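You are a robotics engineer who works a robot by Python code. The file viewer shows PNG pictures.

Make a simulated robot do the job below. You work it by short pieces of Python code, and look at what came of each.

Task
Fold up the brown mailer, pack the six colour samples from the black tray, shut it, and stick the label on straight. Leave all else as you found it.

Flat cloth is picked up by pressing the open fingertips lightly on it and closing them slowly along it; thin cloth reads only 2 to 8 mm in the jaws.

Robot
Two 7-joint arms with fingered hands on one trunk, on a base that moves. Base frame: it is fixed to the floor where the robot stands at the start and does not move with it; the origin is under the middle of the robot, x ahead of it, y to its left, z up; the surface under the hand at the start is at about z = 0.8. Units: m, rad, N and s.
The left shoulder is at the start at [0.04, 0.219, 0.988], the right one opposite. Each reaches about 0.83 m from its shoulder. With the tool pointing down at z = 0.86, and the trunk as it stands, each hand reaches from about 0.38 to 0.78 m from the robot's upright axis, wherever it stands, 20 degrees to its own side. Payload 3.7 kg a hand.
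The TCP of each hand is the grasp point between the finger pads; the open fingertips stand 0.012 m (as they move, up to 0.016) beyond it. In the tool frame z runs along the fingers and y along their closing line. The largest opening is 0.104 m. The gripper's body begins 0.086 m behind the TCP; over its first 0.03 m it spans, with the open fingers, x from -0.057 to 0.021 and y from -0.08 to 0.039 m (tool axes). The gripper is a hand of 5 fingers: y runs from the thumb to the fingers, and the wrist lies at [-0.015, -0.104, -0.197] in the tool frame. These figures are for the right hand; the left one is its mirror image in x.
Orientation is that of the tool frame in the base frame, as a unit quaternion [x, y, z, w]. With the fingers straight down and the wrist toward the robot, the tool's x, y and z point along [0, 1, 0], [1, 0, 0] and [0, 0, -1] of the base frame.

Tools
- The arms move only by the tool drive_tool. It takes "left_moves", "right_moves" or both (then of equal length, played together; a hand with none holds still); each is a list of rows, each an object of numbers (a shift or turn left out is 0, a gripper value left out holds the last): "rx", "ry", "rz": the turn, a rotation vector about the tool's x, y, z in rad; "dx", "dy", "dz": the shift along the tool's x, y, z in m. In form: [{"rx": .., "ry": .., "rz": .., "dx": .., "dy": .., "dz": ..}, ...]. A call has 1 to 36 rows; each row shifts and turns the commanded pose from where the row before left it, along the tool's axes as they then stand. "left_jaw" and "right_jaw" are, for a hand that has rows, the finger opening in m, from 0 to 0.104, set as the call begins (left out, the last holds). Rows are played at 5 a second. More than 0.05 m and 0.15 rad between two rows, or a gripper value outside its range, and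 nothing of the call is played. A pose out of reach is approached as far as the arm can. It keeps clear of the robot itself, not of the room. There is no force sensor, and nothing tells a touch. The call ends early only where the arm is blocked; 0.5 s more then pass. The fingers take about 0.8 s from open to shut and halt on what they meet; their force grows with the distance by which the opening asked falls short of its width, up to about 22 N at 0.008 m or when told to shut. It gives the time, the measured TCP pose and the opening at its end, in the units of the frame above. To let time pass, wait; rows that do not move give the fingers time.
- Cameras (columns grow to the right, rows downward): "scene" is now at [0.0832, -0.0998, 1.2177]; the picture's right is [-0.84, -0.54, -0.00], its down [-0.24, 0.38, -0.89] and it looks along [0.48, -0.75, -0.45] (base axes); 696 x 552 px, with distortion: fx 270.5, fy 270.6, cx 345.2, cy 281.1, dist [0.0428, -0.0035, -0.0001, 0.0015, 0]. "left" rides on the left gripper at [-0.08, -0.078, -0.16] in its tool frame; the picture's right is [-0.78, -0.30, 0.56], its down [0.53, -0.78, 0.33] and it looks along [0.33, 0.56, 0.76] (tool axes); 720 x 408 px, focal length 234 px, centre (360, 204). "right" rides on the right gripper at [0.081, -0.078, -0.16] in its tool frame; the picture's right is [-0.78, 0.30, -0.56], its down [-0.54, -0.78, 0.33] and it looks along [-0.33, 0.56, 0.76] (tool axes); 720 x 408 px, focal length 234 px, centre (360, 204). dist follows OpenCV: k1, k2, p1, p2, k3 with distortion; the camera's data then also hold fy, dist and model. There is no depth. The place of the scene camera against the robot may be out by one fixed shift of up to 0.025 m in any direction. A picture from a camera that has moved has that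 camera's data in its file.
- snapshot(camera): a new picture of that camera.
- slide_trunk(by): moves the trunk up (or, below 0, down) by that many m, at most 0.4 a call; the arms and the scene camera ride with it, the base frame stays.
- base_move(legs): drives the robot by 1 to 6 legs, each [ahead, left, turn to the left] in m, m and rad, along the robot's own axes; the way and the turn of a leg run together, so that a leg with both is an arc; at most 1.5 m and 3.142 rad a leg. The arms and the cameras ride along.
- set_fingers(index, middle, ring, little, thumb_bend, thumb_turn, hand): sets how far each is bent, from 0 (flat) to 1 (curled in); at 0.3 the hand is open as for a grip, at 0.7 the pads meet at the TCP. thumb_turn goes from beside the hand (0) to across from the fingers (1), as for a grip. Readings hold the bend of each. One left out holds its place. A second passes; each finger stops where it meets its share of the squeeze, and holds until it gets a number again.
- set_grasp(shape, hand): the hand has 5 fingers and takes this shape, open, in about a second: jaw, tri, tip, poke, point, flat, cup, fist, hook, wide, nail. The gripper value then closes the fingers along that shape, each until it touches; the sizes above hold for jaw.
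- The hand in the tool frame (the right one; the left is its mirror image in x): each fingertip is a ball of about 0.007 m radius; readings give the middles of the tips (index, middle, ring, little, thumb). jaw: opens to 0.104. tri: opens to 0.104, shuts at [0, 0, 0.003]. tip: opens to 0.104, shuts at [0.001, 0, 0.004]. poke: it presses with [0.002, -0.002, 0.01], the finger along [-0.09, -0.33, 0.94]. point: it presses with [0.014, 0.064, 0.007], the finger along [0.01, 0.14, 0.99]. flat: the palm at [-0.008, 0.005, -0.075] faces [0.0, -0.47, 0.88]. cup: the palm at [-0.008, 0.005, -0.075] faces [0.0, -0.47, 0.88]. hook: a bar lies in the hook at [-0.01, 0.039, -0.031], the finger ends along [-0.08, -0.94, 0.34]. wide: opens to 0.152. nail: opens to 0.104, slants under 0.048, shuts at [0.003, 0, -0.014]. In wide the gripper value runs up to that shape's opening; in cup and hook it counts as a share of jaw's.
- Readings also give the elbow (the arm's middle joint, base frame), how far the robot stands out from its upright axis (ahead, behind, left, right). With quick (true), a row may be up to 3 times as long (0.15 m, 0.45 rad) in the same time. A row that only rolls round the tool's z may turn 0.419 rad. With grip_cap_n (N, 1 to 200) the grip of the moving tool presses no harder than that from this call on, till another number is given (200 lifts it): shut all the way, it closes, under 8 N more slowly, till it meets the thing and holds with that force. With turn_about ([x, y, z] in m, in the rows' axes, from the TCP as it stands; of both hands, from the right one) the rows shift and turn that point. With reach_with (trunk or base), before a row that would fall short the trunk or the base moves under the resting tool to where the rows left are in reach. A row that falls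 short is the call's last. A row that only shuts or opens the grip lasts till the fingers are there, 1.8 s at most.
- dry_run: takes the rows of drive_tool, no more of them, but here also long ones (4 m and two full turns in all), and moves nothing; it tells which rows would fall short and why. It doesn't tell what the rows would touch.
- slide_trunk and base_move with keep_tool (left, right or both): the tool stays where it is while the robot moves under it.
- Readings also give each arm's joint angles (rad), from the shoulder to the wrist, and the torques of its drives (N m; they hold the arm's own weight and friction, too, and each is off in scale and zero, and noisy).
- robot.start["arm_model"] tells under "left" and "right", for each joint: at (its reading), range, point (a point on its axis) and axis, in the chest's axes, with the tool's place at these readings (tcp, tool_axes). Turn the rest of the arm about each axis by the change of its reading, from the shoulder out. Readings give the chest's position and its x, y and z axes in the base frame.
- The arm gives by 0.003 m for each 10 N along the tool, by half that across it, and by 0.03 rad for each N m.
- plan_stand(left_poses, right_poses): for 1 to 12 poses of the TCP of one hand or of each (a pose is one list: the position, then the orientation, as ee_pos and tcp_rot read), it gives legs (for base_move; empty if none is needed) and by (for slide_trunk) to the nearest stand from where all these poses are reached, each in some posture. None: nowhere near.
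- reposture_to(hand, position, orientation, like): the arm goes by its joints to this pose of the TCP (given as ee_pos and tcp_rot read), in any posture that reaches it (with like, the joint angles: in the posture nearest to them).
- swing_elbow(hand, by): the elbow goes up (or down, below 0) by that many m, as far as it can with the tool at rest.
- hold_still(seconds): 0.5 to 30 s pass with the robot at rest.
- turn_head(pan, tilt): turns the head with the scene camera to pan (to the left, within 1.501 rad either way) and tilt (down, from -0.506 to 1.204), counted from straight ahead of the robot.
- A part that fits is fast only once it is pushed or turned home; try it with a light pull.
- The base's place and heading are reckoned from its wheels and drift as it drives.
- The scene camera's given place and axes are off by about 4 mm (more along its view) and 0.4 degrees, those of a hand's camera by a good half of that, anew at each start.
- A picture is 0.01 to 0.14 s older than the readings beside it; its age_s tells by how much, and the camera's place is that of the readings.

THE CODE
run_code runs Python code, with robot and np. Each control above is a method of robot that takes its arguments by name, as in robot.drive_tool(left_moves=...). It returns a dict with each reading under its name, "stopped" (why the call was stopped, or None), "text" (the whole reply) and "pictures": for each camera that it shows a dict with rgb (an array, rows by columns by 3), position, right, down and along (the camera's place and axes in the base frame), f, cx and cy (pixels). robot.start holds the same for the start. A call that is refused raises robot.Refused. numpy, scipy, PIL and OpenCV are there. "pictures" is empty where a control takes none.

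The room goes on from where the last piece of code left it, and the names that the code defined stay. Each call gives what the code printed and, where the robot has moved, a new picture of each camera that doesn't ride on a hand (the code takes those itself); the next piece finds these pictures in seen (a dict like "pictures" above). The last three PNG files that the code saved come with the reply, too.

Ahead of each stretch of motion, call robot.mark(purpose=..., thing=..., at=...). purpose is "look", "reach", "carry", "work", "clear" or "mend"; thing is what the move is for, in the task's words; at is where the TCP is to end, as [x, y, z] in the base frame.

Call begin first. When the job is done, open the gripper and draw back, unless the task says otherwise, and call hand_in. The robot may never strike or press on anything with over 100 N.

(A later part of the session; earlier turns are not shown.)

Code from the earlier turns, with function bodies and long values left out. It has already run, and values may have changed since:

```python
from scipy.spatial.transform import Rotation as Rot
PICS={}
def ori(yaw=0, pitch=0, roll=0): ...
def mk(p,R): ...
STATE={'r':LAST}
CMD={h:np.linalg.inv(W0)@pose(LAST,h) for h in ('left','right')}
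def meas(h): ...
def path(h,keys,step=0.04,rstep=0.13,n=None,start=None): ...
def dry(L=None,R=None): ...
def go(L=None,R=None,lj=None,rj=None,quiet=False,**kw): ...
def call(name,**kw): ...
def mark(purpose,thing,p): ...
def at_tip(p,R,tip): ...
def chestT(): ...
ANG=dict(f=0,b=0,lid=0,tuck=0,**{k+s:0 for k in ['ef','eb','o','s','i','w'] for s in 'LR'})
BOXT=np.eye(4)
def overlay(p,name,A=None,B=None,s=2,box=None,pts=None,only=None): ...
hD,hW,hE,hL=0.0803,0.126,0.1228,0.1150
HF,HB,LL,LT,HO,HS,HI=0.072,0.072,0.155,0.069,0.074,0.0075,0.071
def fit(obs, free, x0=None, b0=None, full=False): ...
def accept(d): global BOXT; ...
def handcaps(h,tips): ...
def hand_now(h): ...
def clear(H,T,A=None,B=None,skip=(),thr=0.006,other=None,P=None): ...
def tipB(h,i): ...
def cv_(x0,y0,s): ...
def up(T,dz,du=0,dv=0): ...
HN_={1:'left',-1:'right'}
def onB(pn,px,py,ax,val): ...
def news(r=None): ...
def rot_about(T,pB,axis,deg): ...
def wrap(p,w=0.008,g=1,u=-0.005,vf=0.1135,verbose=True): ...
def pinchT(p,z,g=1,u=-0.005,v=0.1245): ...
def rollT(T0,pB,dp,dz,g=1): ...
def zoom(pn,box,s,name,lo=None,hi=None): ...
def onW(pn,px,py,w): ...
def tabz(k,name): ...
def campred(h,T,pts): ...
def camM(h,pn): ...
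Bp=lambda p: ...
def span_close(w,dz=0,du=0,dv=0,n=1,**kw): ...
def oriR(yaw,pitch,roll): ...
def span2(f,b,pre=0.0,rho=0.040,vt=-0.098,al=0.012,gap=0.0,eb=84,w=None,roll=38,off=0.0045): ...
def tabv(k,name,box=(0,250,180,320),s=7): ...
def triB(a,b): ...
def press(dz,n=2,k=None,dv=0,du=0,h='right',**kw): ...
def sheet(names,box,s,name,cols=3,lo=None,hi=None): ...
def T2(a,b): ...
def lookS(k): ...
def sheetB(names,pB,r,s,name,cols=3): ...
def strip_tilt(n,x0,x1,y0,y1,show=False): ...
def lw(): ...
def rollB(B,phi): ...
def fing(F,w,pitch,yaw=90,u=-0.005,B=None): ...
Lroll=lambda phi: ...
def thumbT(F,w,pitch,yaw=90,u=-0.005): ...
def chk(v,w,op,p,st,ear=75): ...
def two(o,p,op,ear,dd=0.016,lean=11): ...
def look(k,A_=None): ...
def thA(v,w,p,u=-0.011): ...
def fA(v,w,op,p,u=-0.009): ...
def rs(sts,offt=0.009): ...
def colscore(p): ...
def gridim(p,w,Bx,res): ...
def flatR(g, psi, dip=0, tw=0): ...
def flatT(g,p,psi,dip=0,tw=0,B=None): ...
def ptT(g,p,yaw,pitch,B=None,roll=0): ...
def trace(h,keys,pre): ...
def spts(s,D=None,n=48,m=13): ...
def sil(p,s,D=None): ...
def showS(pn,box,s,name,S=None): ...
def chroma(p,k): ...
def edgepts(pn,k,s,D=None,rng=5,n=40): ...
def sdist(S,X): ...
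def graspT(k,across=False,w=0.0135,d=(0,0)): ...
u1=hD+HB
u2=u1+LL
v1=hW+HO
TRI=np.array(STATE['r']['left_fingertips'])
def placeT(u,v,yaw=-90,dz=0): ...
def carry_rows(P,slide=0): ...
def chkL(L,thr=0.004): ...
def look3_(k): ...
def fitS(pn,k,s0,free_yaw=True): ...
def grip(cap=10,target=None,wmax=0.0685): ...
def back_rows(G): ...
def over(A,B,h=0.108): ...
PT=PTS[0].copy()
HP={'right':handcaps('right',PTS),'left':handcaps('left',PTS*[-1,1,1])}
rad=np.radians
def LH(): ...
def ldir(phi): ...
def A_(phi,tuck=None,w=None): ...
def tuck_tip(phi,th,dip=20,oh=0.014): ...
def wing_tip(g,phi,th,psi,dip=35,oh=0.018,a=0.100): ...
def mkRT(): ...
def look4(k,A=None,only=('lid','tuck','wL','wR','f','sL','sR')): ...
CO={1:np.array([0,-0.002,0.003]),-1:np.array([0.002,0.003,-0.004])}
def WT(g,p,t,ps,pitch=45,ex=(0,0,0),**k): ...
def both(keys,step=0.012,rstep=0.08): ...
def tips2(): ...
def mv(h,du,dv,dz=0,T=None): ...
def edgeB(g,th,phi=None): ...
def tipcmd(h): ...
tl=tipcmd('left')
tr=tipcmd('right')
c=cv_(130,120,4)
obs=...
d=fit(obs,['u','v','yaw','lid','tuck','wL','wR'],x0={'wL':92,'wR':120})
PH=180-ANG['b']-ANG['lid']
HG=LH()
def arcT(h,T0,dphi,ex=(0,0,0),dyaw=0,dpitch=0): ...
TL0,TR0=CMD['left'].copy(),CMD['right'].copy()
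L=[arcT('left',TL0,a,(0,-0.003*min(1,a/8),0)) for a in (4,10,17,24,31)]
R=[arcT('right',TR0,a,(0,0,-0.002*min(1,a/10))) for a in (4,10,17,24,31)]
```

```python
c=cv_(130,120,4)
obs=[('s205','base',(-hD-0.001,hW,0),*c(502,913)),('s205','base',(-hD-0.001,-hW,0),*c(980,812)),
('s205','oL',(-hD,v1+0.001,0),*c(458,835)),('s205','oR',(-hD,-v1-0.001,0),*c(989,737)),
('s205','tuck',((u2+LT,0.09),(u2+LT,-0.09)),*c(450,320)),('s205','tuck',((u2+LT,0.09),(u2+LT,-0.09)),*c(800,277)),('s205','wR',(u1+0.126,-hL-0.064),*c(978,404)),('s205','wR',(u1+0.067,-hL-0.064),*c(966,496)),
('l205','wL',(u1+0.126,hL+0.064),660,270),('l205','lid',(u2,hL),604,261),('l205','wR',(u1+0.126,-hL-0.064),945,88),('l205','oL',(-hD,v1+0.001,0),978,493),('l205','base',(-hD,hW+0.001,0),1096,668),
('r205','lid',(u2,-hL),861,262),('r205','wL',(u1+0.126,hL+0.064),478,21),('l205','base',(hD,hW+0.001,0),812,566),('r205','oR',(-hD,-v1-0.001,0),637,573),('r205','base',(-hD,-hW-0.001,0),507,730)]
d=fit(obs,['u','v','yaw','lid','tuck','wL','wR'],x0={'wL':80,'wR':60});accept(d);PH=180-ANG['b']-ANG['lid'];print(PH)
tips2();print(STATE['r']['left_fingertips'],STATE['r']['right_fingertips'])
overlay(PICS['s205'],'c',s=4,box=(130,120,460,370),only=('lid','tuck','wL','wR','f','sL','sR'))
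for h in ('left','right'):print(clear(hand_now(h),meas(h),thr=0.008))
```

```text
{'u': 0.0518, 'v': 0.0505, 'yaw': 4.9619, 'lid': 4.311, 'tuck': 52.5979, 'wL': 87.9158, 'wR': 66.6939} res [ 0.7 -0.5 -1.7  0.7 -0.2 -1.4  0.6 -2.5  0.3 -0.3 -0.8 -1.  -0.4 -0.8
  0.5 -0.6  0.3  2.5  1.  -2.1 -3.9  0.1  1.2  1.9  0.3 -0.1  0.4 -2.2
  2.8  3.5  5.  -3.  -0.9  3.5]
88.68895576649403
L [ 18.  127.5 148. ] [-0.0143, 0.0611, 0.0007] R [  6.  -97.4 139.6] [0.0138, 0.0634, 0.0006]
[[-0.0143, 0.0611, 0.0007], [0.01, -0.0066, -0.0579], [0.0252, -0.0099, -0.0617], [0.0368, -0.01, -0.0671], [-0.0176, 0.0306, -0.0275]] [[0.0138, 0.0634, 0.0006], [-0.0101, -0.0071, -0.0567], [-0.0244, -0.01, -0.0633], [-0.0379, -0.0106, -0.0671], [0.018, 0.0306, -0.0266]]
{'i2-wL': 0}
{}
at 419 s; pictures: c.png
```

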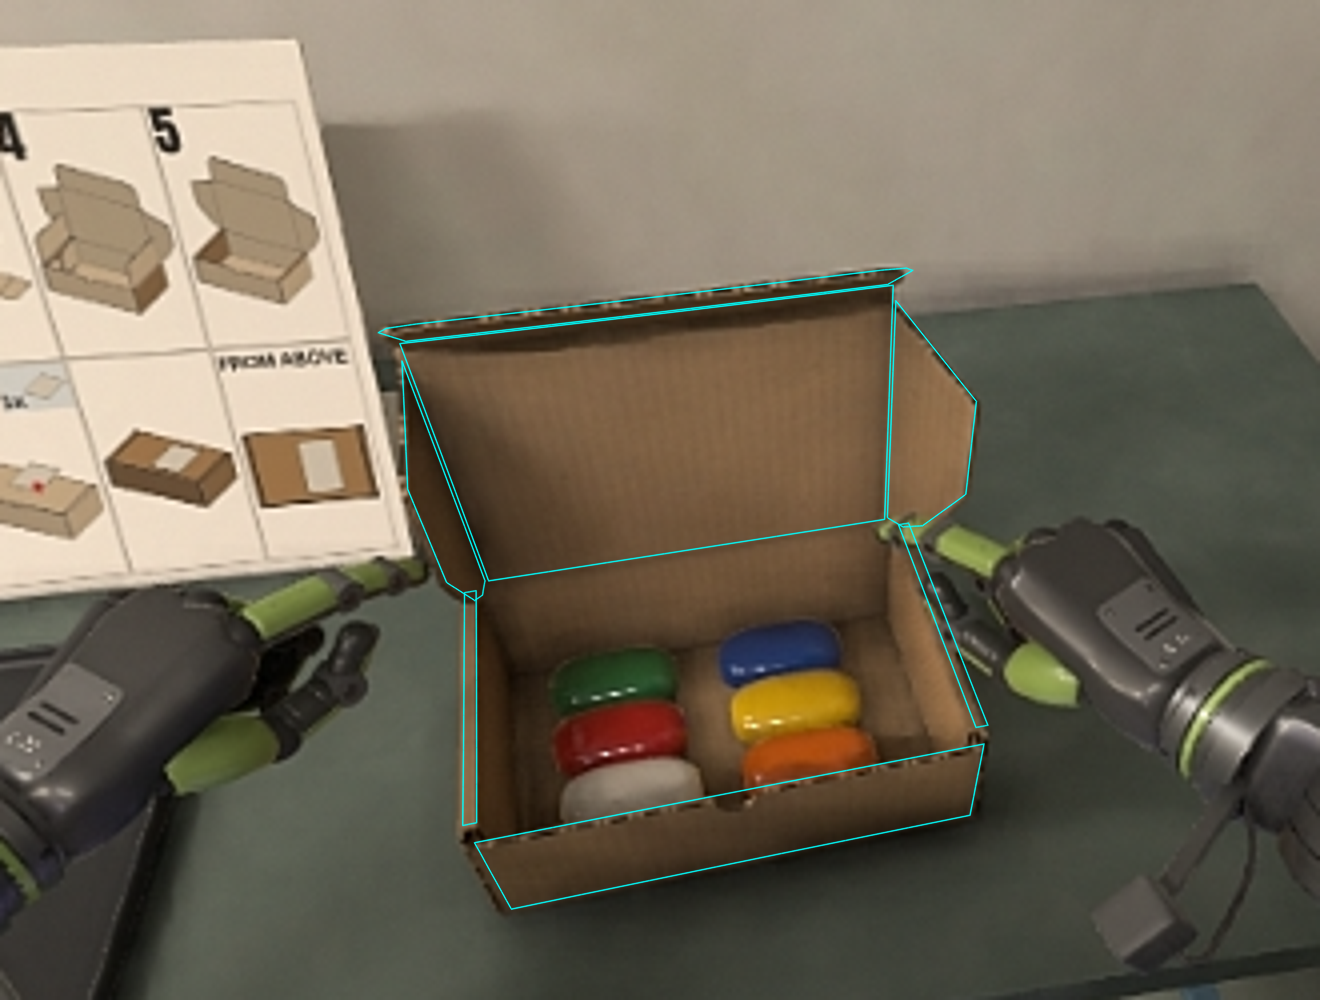

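```python
def tritips(h,w):
    t=TRI.copy();y=w/2+0.0075;t[0,1]=t[1,1]=y;t[4,1]=-y;t[0,2]=t[1,2]=0.004
    return t*[1 if h=='left' else -1,1,1]
WH=0.045
def hookR(g,beta,gam,pit=0):
    y=np.array([np.cos(rad(beta)),-g*np.sin(rad(beta)),0]);zh=np.array([-np.sin(rad(beta)),-g*np.cos(rad(beta)),0])
    z=zh*np.cos(rad(gam))+np.array([0,0,-1])*np.sin(rad(gam));R=np.stack([np.cross(y,z),y,z],1)
    return Rot.from_euler('y',-pit,degrees=True).as_matrix()@R
def hookT(g,phi,th,beta=17,gam=40,pit=None,a=0.112,b=0.048,ex=(0,0,0)):
    l=ldir(phi);n=ldir(phi-90);vv=np.array([0,g,0]);d=n*np.sin(rad(th))+vv*np.cos(rad(th));on=-n*np.cos(rad(th))+vv*np.sin(rad(th))
    p=LH()+a*l+hL*vv+b*d+0.0085*on+np.array(ex)*[1,g,1]
    return BOXT@at_tip(p,hookR(g,beta,gam,90-phi if pit is None else pit),tritips(HN_[g],WH)[4])
Ci=np.linalg.inv(chestT())
for gam,beta in [(25,17),(40,17),(55,17)]:
    for g in (1,-1):
        h=HN_[g];H=handcaps(h,tritips(h,WH))
        keys=[hookT(g,89,45,beta,gam,ex=(0,0.02,0)),hookT(g,89,92,beta,gam),hookT(g,60,92,beta,gam),hookT(g,35,92,beta,gam,pit=40)]
        print(gam,beta,h,'rot from now',round(np.degrees(Rot.from_matrix(CMD[h][:3,:3].T@keys[0][:3,:3]).magnitude())),clear(H,keys[0],A_(89,None,45),thr=0.008),clear(H,keys[1],A_(89,None,92),thr=0.008),clear(H,keys[3],A_(35,None,92),thr=0.008))
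        trace(h,keys,[up(CMD[h],0,0,g*0.04)])
```

```text
25 17 left rot from now 72 {} {'i2-lid': -2, 'm2-lid': 0, 'm2-wL': 5, 't2-wL': -1} {'i2-lid': -3, 'm2-lid': -5, 'm2-wL': 2, 't2-wL': -1}
   [0.121 0.226 0.185] wd 0.455 [ 0.58  0.98 -0.33  1.61  1.93 -0.96  0.42]  0.91
   [0.105 0.171 0.185] wd 0.424 [ 0.6   0.95 -0.42  1.75  1.79 -0.85  0.59]  0.76
   [0.053 0.167 0.161] wd 0.361 [ 0.16  0.97 -0.18  2.02  1.8  -0.5   0.06]  0.49
   [0.028 0.165 0.117] wd 0.357 [-0.06  0.79 -0.05  2.04  1.89 -0.51 -0.38]  0.48
25 17 right rot from now 74 {} {'i2-lid': -2, 'm2-lid': 0, 'm2-wR': 5, 't2-wR': -1} {'i2-lid': -3, 'm2-lid': -5, 'm2-wR': 2, 't2-wR': -1}
   [ 0.15  -0.11   0.185] wd 0.576 [ 1.79  0.37 -2.57  0.82  0.66  1.16  2.51]  0.0
   [ 0.125 -0.059  0.185] wd 0.54 [ 1.89  0.39 -2.54  1.11  0.69  0.95  2.42]  0.03
   [ 0.073 -0.064  0.161] wd 0.475 [ 1.76  0.7  -2.27  1.49  0.75  0.73  1.64]  0.29
   [ 0.048 -0.066  0.117] wd 0.466 [ 1.57  0.78 -2.17  1.54  0.77  0.75  1.32]  0.4
40 17 left rot from now 62 {} {'i1-lid': 8, 'i2-lid': -3, 'm2-lid': 0, 'm2-wL': 5, 't2-wL': -1} {'i2-lid': -4, 'm2-lid': -5, 'm2-wL': 1, 't2-wL': -1}
   [0.12  0.225 0.186] wd 0.438 [ 0.68  0.95 -0.32  1.69  1.61 -1.12  0.55]  0.82
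   [0.105 0.171 0.186] wd 0.409 [ 0.7   0.9  -0.4   1.82  1.48 -1.07  0.74]  0.7
   [0.052 0.166 0.161] wd 0.319 [ 0.2   1.03 -0.22  2.19  1.15 -0.56  0.61]  0.33
   [0.028 0.164 0.117] wd 0.308 [-0.07  0.99 -0.18  2.23  0.97 -0.3   0.48]  0.28
40 17 right rot from now 63 {} {'i1-lid': 8, 'i2-lid': -3, 'm2-lid': 0, 'm2-wR': 5, 't2-wR': -1} {'i2-lid': -4, 'm2-lid': -5, 'm2-wR': 1, 't2-wR': -1}
   [ 0.15  -0.11   0.186] wd 0.558 [ 1.94  0.38 -2.57  0.98  0.45  0.96  2.49]  0.0
   [ 0.125 -0.059  0.186] wd 0.523 [ 2.01  0.38 -2.54  1.23  0.48  0.76  2.47]  0.03
   [ 0.072 -0.063  0.161] wd 0.433 [ 1.75  0.82 -2.09  1.7   0.5   0.32  1.68]  0.48
   [ 0.048 -0.065  0.117] wd 0.417 [ 1.37  0.94 -1.78  1.78  0.51  0.29  1.3 ]  0.74
55 17 left rot from now 54 {} {'i1-lid': 7, 'i2-lid': -3, 'm2-lid': 1, 'm2-wL': 4, 't1-wL': 7, 't2-wL': -1} {'i1-lid': 8, 'i2-lid': -5, 'm2-lid': -4, 'm2-wL': 0, 't1-wL': 7, 't2-wL': -1}
   [0.12  0.225 0.187] wd 0.421 [ 0.78  0.89 -0.34  1.77  1.35 -1.32  0.62]  0.69
   [0.105 0.17  0.186] wd 0.396 [ 0.81  0.82 -0.42  1.87  1.23 -1.33  0.78]  0.64
   [0.052 0.166 0.162] wd 0.282 [ 0.3   0.95 -0.26  2.32  0.74 -0.88  0.83]  0.19
   [0.027 0.163 0.117] wd 0.266 [-0.04  0.88 -0.2   2.38  0.39 -0.64  0.8 ]  0.13
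55 17 right rot from now 54 {} {'i1-lid': 7, 'i2-lid': -3, 'm2-lid': 1, 'm2-wR': 4, 't1-wR': 7, 't2-wR': -1} {'i1-lid': 8, 'i2-lid': -5, 'm2-lid': -4, 'm2-wR': 0, 't1-wR': 7, 't2-wR': -1}
   [ 0.149 -0.109  0.187] wd 0.537 [ 1.67  0.59 -1.68  1.13  2.28 -0.9  -0.01]  0.58
   [ 0.124 -0.058  0.186] wd 0.505 [ 1.72  0.59 -1.75  1.34  2.21 -0.75  0.17]  0.65
   [ 0.072 -0.063  0.162] wd 0.392 [ 1.99  0.76 -2.32  1.88  1.85  0.15  0.32]  0.25
   [ 0.047 -0.065  0.117] wd 0.37 [ 1.95  0.73 -2.52  1.98  1.96  0.54  0.02]  0.05
at 419 s; pictures: none, as the robot has not moved
```

```python
GAM=45
def pitf(phi):return 8+(89-phi)*0.78
def HK(g,phi,th,ex=(0,0,0),**k):return hookT(g,phi,th,17,GAM,pitf(phi),ex=np.array(ex)+CO[g]*[1,g,1]*[1,0,1],**k)
Lp=HK(1,89,45,(0,0.025,0));Rp=HK(-1,89,67,(0,0.035,0))
def mixT(A,B,s,d=(0,0,0)):
    Ra=Rot.from_matrix(A[:3,:3]);dR=(Ra.inv()*Rot.from_matrix(B[:3,:3])).as_rotvec()
    return mk(A[:3,3]+(B[:3,3]-A[:3,3])*s+BOXT[:3,:3]@np.array(d),(Ra*Rot.from_rotvec(dR*s)).as_matrix())
Lk=[mv('left',0,0.035,0.003),mixT(CMD['left'],Lp,0.45,(0,0.05,0)),Lp];Rk=[mv('right',-0.006,-0.05,0.005),mixT(CMD['right'],Rp,0.45,(0,-0.055,0)),Rp]
n=max(len(path('left',Lk,step=0.035)),len(path('right',Rk,step=0.035)))
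L=path('left',Lk,step=0.035,n=n);R=path('right',Rk,step=0.035,n=n)
for h,X in (('left',L),('right',R)):print([clear(HP[h],T,{'wL':45},thr=0.008) for T in X],clear(handcaps(h,tritips(h,0.104)),X[-1],{'wL':45},thr=0.012))
st3=[(89,60),(89,76),(89,93),(75,93),(60,93),(47,93),(35,93)]
L2,R2=[],[];a,b=L[-1],R[-1]
for p,t in st3:
    kl,kr=HK(1,p,t),HK(-1,p,max(t,67));m=max(len(path('left',[kl],step=0.02,start=a)),len(path('right',[kr],step=0.02,start=b)));L2+=path('left',[kl],step=0.02,start=a,n=m);R2+=path('right',[kr],step=0.02,start=b,n=m);a,b=kl,kr
print(len(L),len(L2));dry(L+L2,R+R2);
```

```text
[{}, {'i2-wL': 7}, {}, {}, {}, {}, {}, {}, {}] {}
[{}, {}, {}, {}, {}, {}, {}, {}, {}] {}
9 12
every row is in reach
left fingertips at the last pose, as now bent (base frame): [[0.466, -0.441, 0.974], [0.428, -0.359, 0.952], [0.437, -0.346, 0.948], [0.444, -0.336, 0.947], [0.437, -0.411, 0.97]]
right fingertips at the last pose, as now bent (base frame): [[0.439, -0.614, 0.971], [0.377, -0.68, 0.948], [0.38, -0.695, 0.945], [0.385, -0.708, 0.943], [0.402, -0.633, 0.965]]
at 419 s; pictures: scene
```

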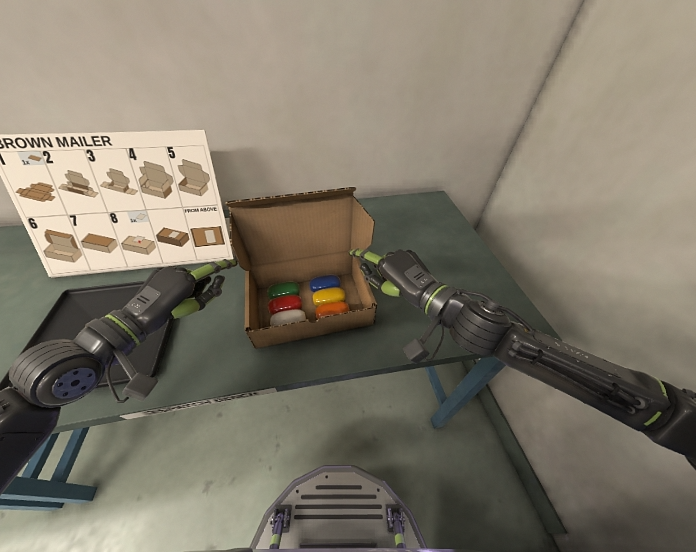

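```python
Lk=[mv('left',-0.003,0.048,0.003),mixT(CMD['left'],Lp,0.45,(0,0.055,0)),Lp]
n=max(len(path('left',Lk,step=0.035)),len(path('right',Rk,step=0.035)))
L=path('left',Lk,step=0.035,n=n);R=path('right',Rk,step=0.035,n=n)
mark('mend','wings and lid of the mailer',Lp[:3,3]);go(L,R)
call('set_grasp',shape='tri',hand='left');call('set_grasp',shape='tri',hand='right')
for h in ('left','right'):print(h,((meas(h)[:3,3]-CMD[h][:3,3])@BOXT[:3,:3]*1e3).round(1),STATE['r'][h+'_fingertips'])
look4(206,{'wL':45})
```

```text
left pos [0.116  0.2305 0.1927] err mm [-3.4  0.3 -0.1] rot 0.008 w 0.0961 q [ 0.69  1.09 -0.42  1.8   1.61 -0.95  0.52] elb [-0.21  0.53  0.21]
   tips [[173.3, 207.8, 209.7], [114.8, 278.6, 227.1], [115.5, 292.5, 219.1], [118.6, 304.3, 215.2], [142.4, 230.6, 228.8]]
right pos [ 0.1355 -0.1119  0.1875] err mm [-2.7  0.5  1.9] rot 0.006 w 0.0961 q [ 2.05  0.48 -2.56  1.25  0.46  0.73  2.3 ] elb [-0.19 -0.34  0.43]
   tips [[188.6, -79.1, 205.1], [141.6, -158.8, 221.1], [145.2, -173.6, 215.9], [150.1, -185.1, 209.5], [161.3, -106.6, 223.2]]
left [-1.6  1.2 -0.6] [[-0.0087, 0.0586, 0.0035], [0.0084, 0.0591, 0.0043], [0.0251, -0.0069, -0.0562], [0.0368, -0.0084, -0.0622], [-0.0003, -0.0603, 0.0017]]
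right [-2.3 -0.7  1.3] [[0.0092, 0.0581, 0.003], [-0.0087, 0.0523, 0.0037], [-0.0249, -0.0066, -0.0551], [-0.0366, -0.0082, -0.0615], [0.0005, -0.0548, 0.0027]]
at 424 s; pictures: scene, a.png, b.png, c.png
```

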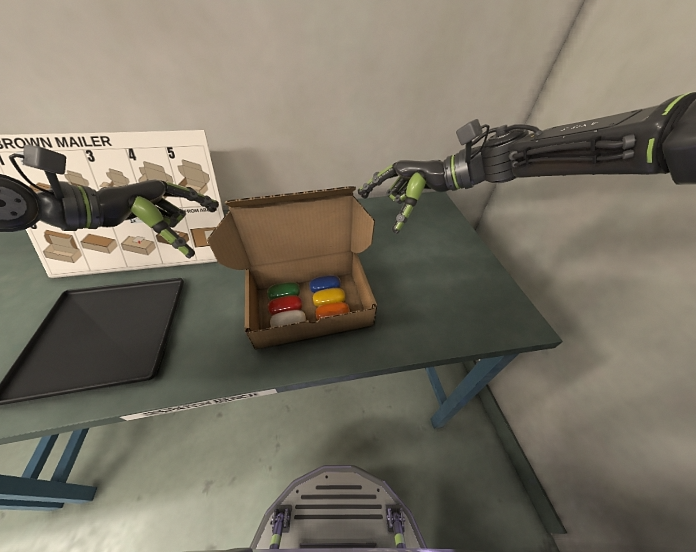

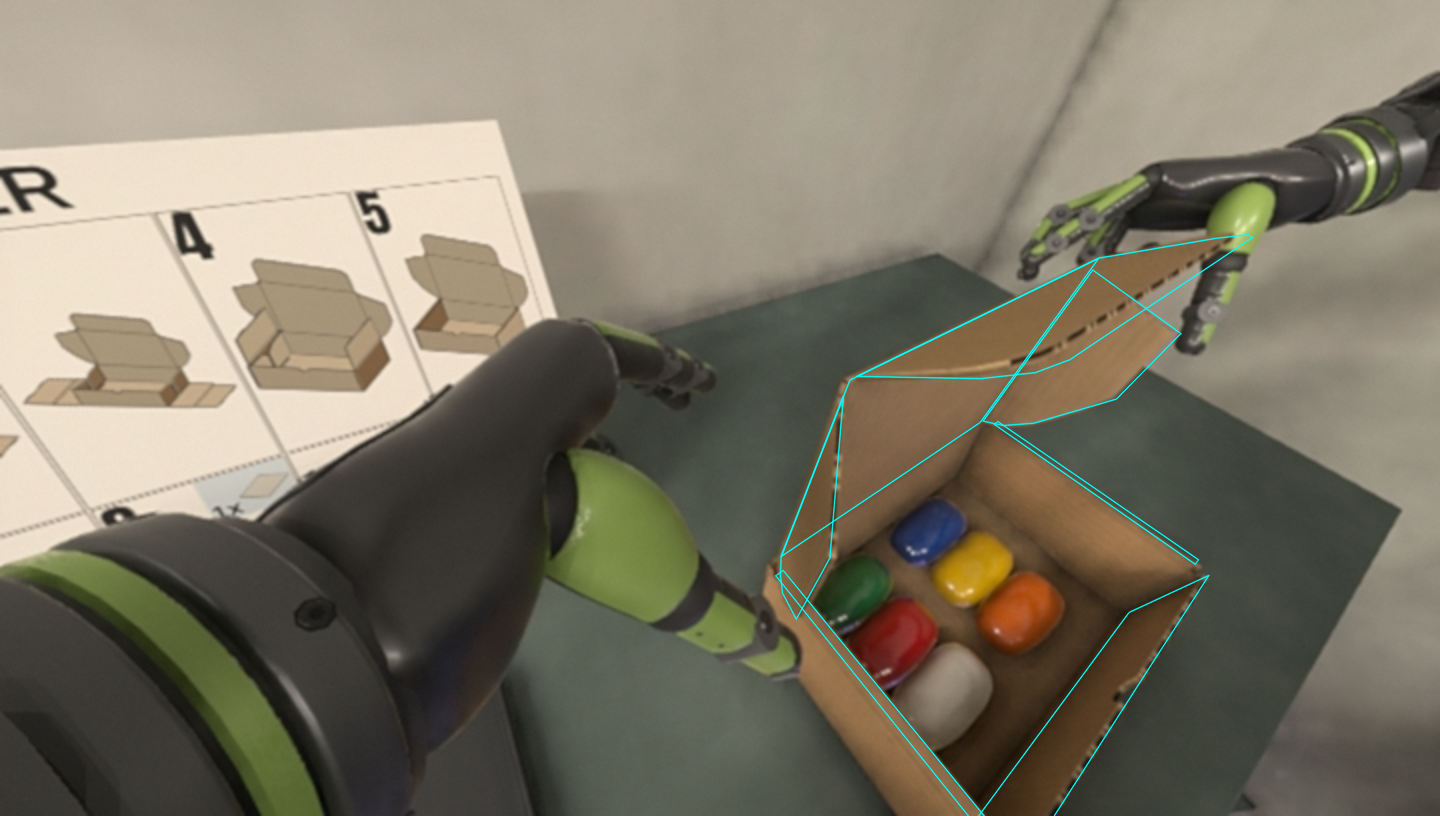

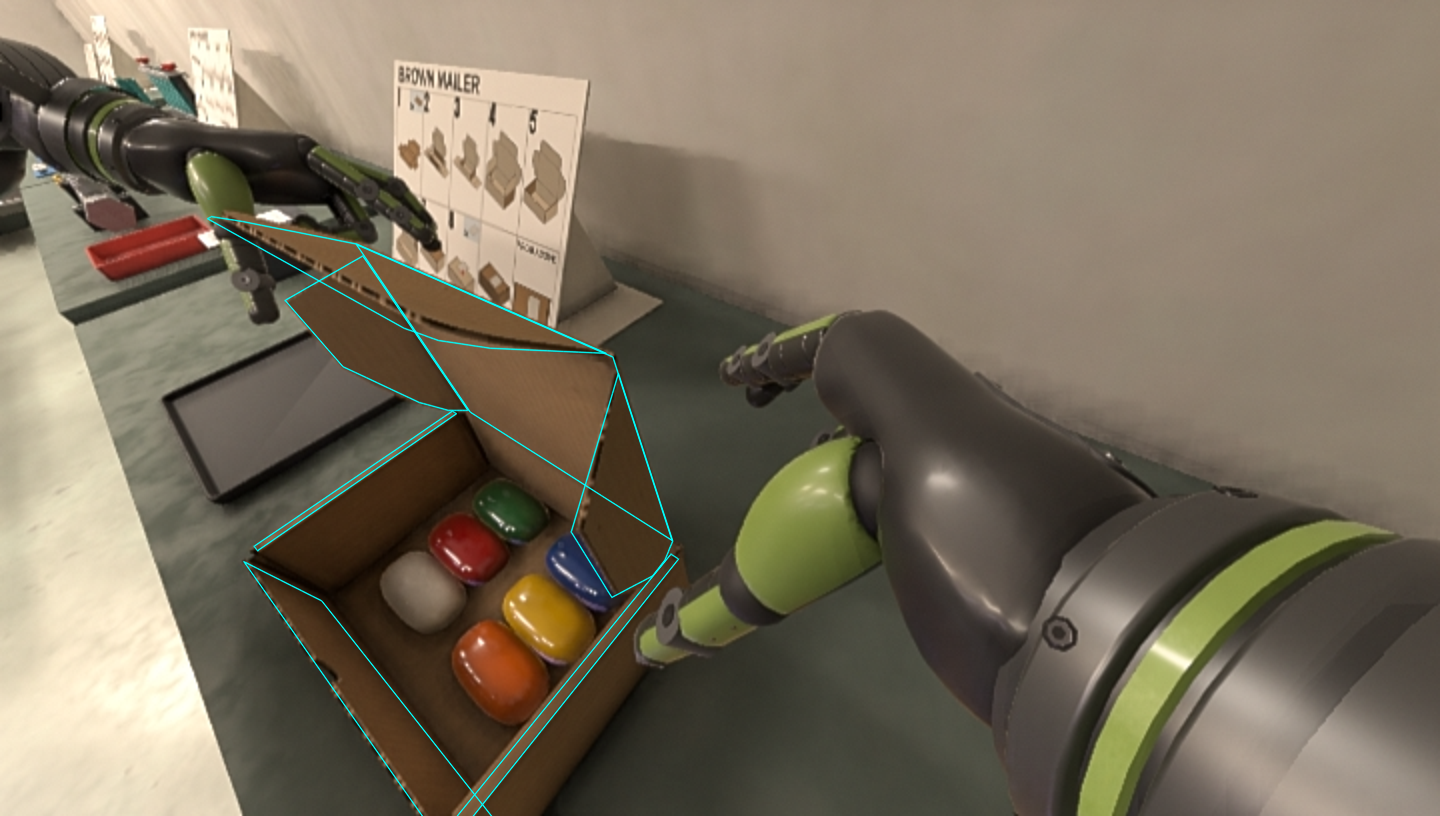

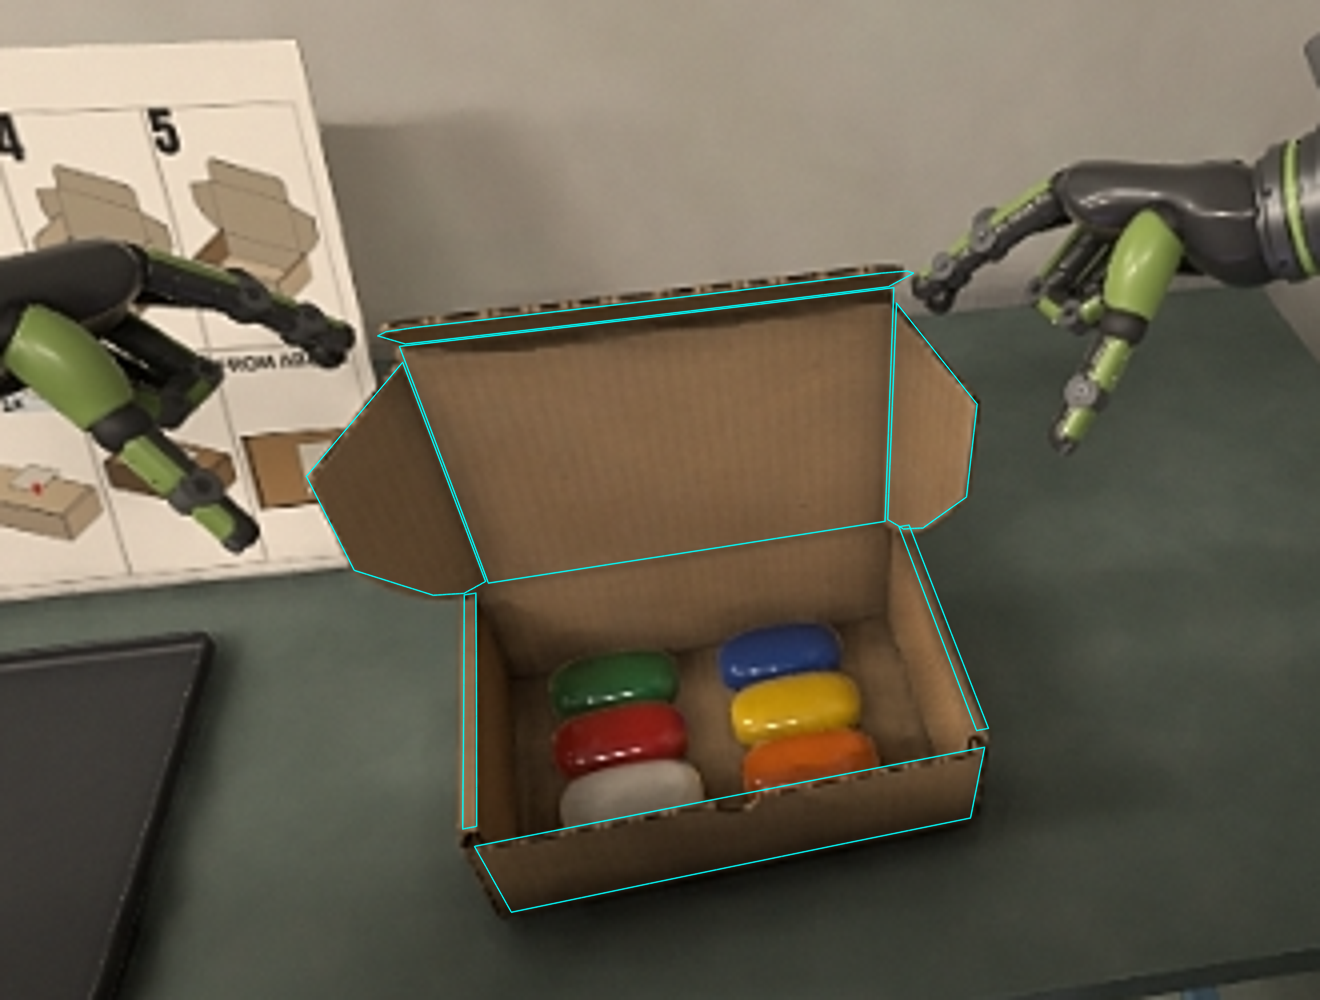

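```python
CO={1:np.array([0.001,0,0.001]),-1:np.array([0.002,0,-0.002])}
keys=[(HK(1,89,45,(0,0.018,0)),HK(-1,89,67,(0,0.026,0))),(HK(1,89,45,(0,0.006,0)),HK(-1,89,67,(0,0.016,0))),(HK(1,89,60),HK(-1,89,67,(0,0.005,0))),(HK(1,89,77,(0.002,0,0)),HK(-1,89,78,(0.002,0,0))),(HK(1,89,96,(0.002,0,0)),HK(-1,89,96,(0.002,0,0)))]
L,R=both(keys,step=0.012)
mark('work','wings of the mailer lid',L[-1][:3,3]);go(L,R,lj=WH,rj=WH)
def tips3():
    for h in ('left','right'):print(h,STATE['r'][h+'_gripper_width'],[np.round(tipB(h,i)*1e3,1) for i in (0,1,4)])
tips3();look4(207,A_(89,None,94))
```

```text
left pos [0.1072 0.1691 0.1911] err mm [0.1 1.7 0.7] rot 0.004 w 0.0471 q [ 0.75  0.99 -0.51  1.91  1.39 -0.96  0.75] elb [-0.19  0.51  0.19]
   tips [[132.7, 154.1, 197.9], [138.1, 166.8, 186.8], [109.4, 231.7, 219.0], [112.2, 242.5, 215.8], [74.9, 176.3, 183.4]]
right pos [ 0.1261 -0.0559  0.1897] err mm [-1.3 -0.9  2.3] rot 0.004 w 0.0456 q [ 2.03  0.48 -2.4   1.37  0.3   0.55  2.43] elb [-0.19 -0.33  0.43]
   tips [[149.5, -37.1, 196.7], [155.7, -47.6, 184.2], [137.9, -111.1, 212.4], [141.9, -123.9, 208.3], [95.9, -66.4, 182.6]]
left 0.0471 [array([ 89.5,  96.1, 199.4]), array([ 96. , 108.4, 188.3]), array([ 33.9, 123.3, 184.9])]
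right 0.0456 [array([ 89.7, -95.7, 198.2]), array([  95. , -106.8,  185.7]), array([  33.8, -120.3,  184.1])]
at 427 s; pictures: scene, a.png, b.png, c.png
```

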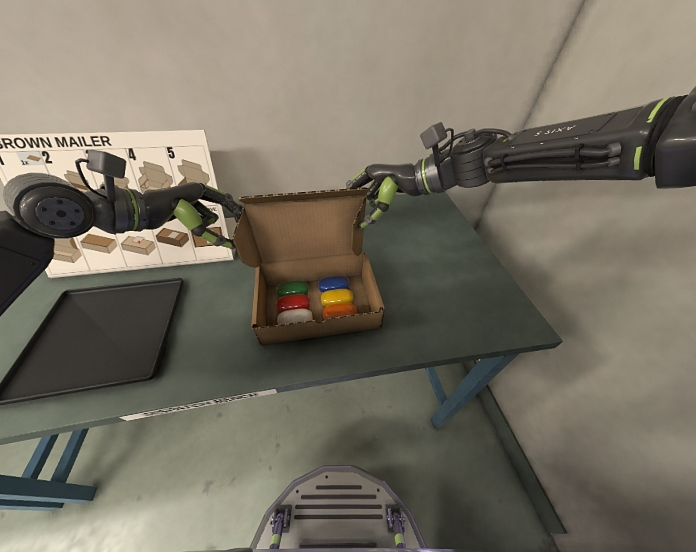

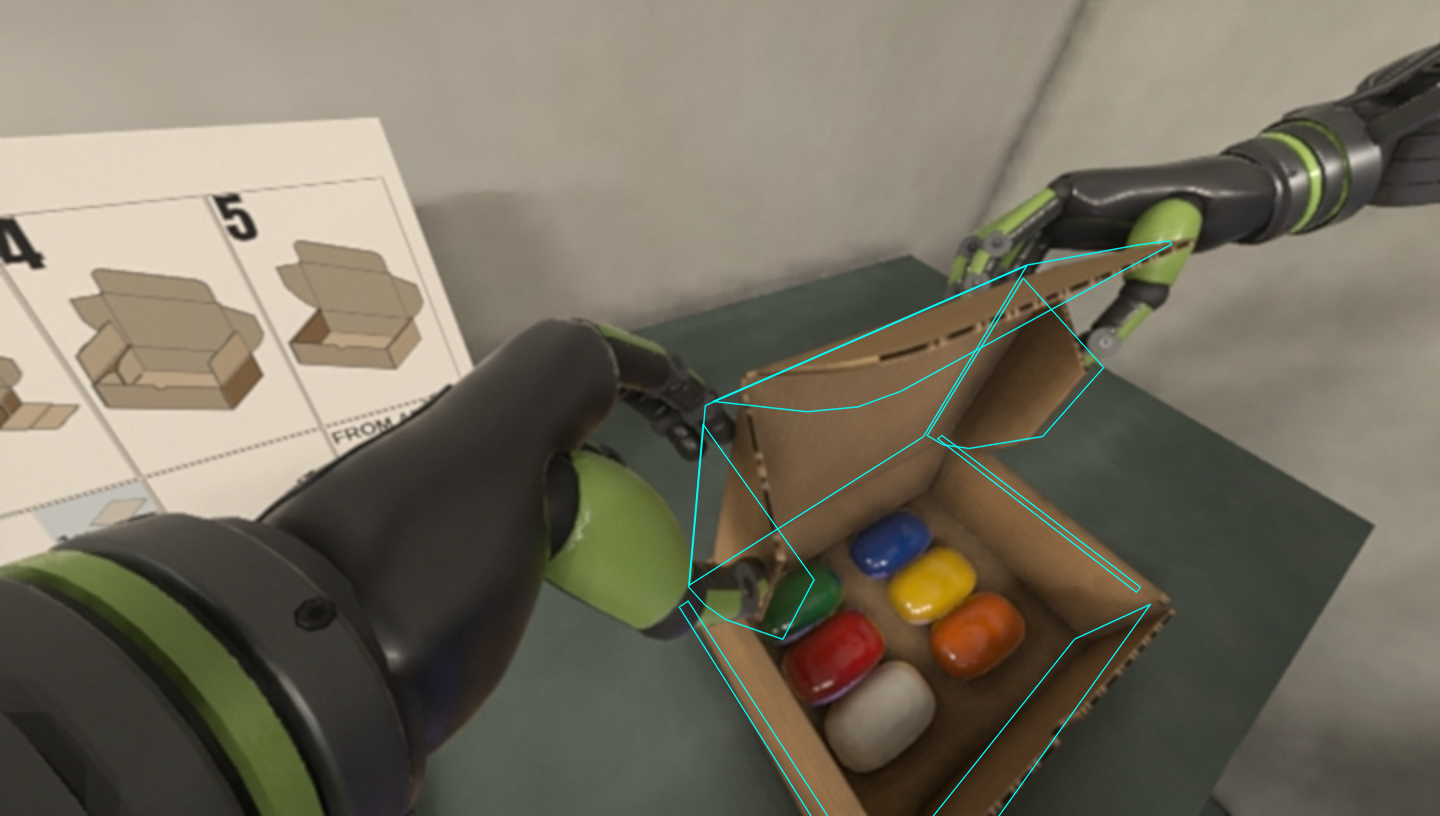

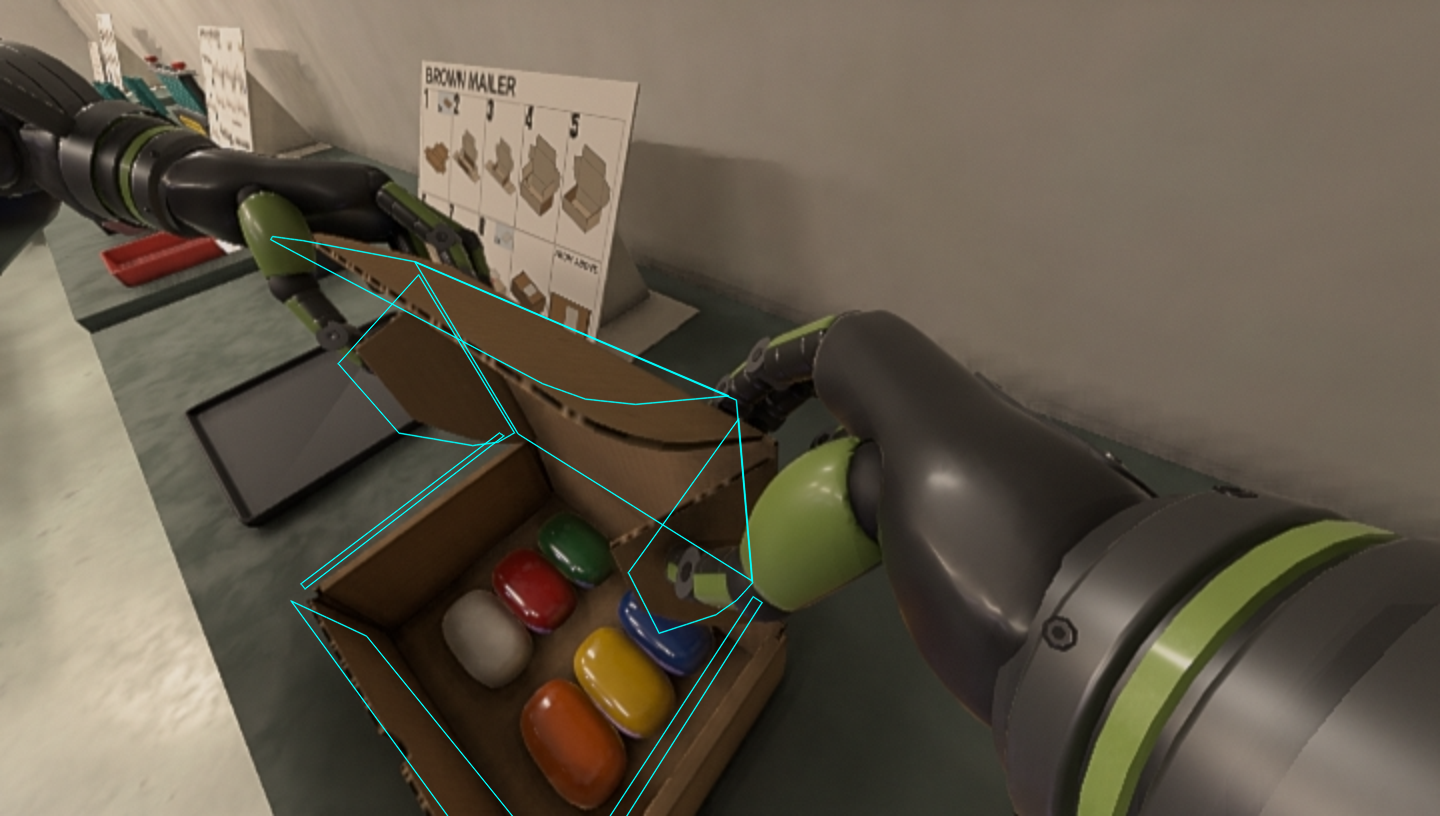

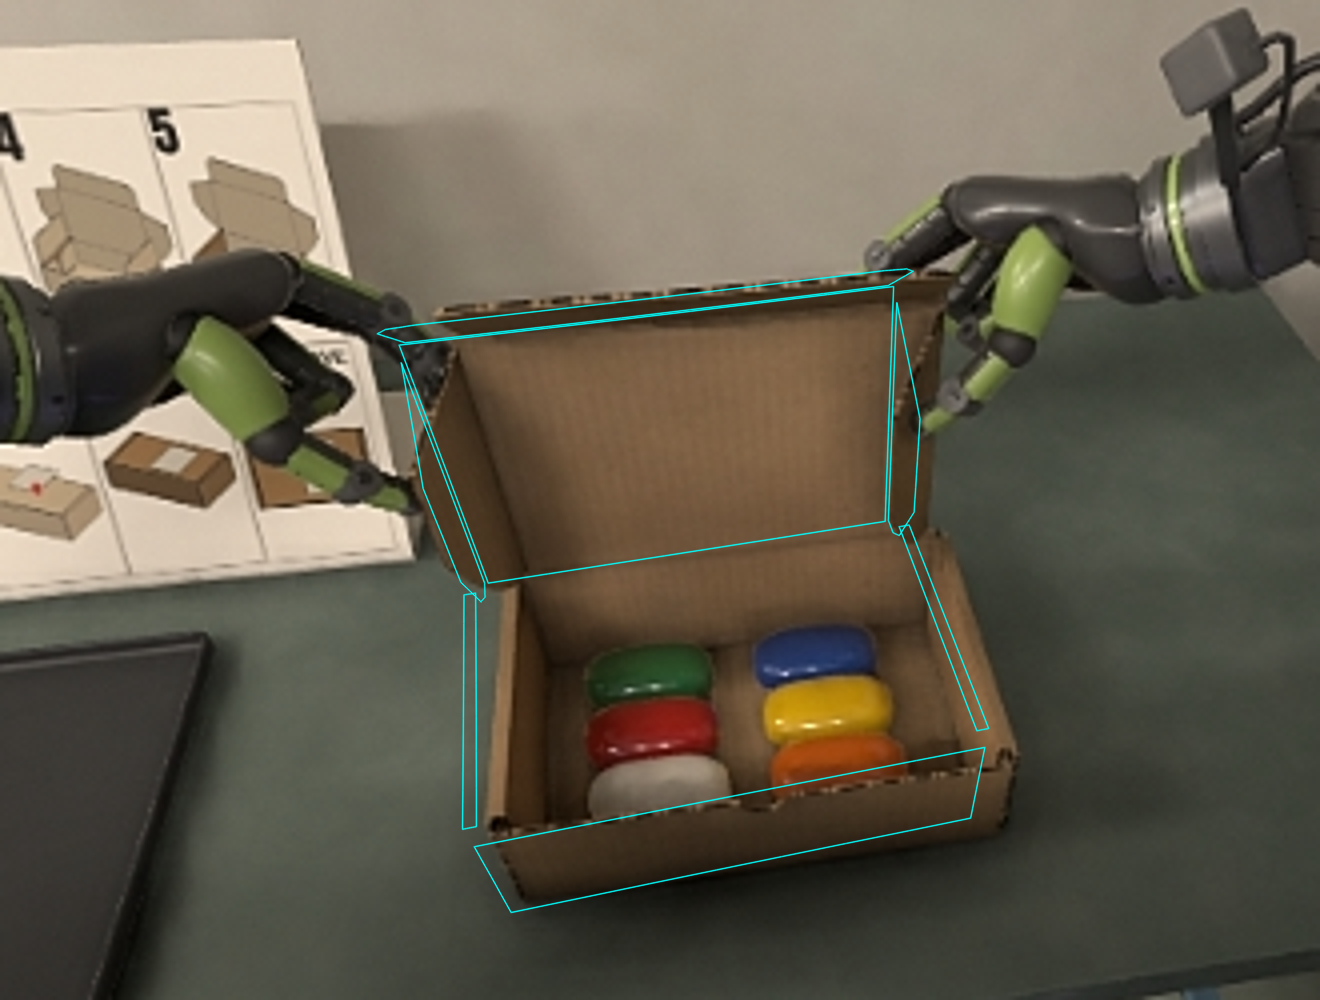

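```python
c=cv_(130,120,4)
obs=[('s207','base',(-hD-0.001,hW,0),*c(521,902)),('s207','base',(-hD-0.001,-hW,0),*c(1005,828)),
('s207','oL',(-hD,v1+0.001,0),*c(489,822)),('s207','oR',(-hD,-v1-0.001,0),*c(1019,755)),
('s207','tuck',((u2+LT,0.09),(u2+LT,-0.09)),*c(520,303)),('s207','tuck',((u2+LT,0.09),(u2+LT,-0.09)),*c(800,280)),('s207','wR',(u1+0.126,-hL-0.064),*c(897,412)),('s207','wL',(u1+0.126,hL+0.064),*c(412,475)),
('l207','wL',(u1+0.126,hL+0.064),781,553),('l207','lid',(u2,hL),742,375),('l207','wR',(u1+0.126,-hL-0.064),1086,362),('l207','oR',(-hD,-v1-0.001,0),1166,597),
('r207','lid',(u2,-hL),778,437),('r207','wR',(u1+0.126,-hL-0.064),611,544),('r207','wL',(u1+0.126,hL+0.064),357,352),('r207','oR',(hD,-v1-0.001,0),786,632),('r207','oL',(-hD,v1+0.001,0),308,594)]
d=fit(obs,['u','v','yaw','lid','tuck','wL','wR'],x0={'wL':70,'wR':110,'v':0.03});accept(d);PH=180-ANG['b']-ANG['lid'];print(PH,LH()+0.125*ldir(PH))
tips3()
overlay(PICS['l207'],'a',s=4,box=(280,120,600,400),only=('lid','wL','wR','sL','sR'));overlay(PICS['r207'],'b',s=4,box=(130,100,450,400),only=('lid','wL','wR','sL','sR'))
for h in ('left','right'):print(clear(hand_now(h),meas(h),thr=0.008))
```

```text
{'u': 0.0502, 'v': 0.0334, 'yaw': 1.4116, 'lid': 2.5256, 'tuck': 53.6094, 'wL': 73.4803, 'wR': 122.4835} res [ 1.9 -0.3 -1.2  0.5 -1.2 -0.8  0.7 -2.9 -0.   0.  -1.1  0.2 -0.1 -1.6
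  1.2  1.6 -1.  -1.2  0.8  2.4  3.2 -2.3  0.1 -1.9  0.  -0.2 -2.1 -2.4
  1.7  2.   0.3 -2.6]
90.47439657959767 [0.0851 0.     0.1984]
left 0.0471 [array([ 85.5, 118.6, 199.4]), array([ 91.2, 131.2, 188.3]), array([ 28.2, 142.2, 184.9])]
right 0.0456 [array([ 97.6, -72.9, 198.2]), array([103.5, -83.7, 185.7]), array([  43.3, -100.9,  184.1])]
{'i1-lid': 5, 'i2-lid': -5, 'i1-wL': 4, 'i2-wL': -6, 'm2-wL': 7, 't2-wL': 0}
{'i2-lid': 2, 'r1-lid': 8, 'r1-wR': 8, 't1-wR': 7, 't2-wR': 0}
at 427 s; pictures: a.png, b.png
```

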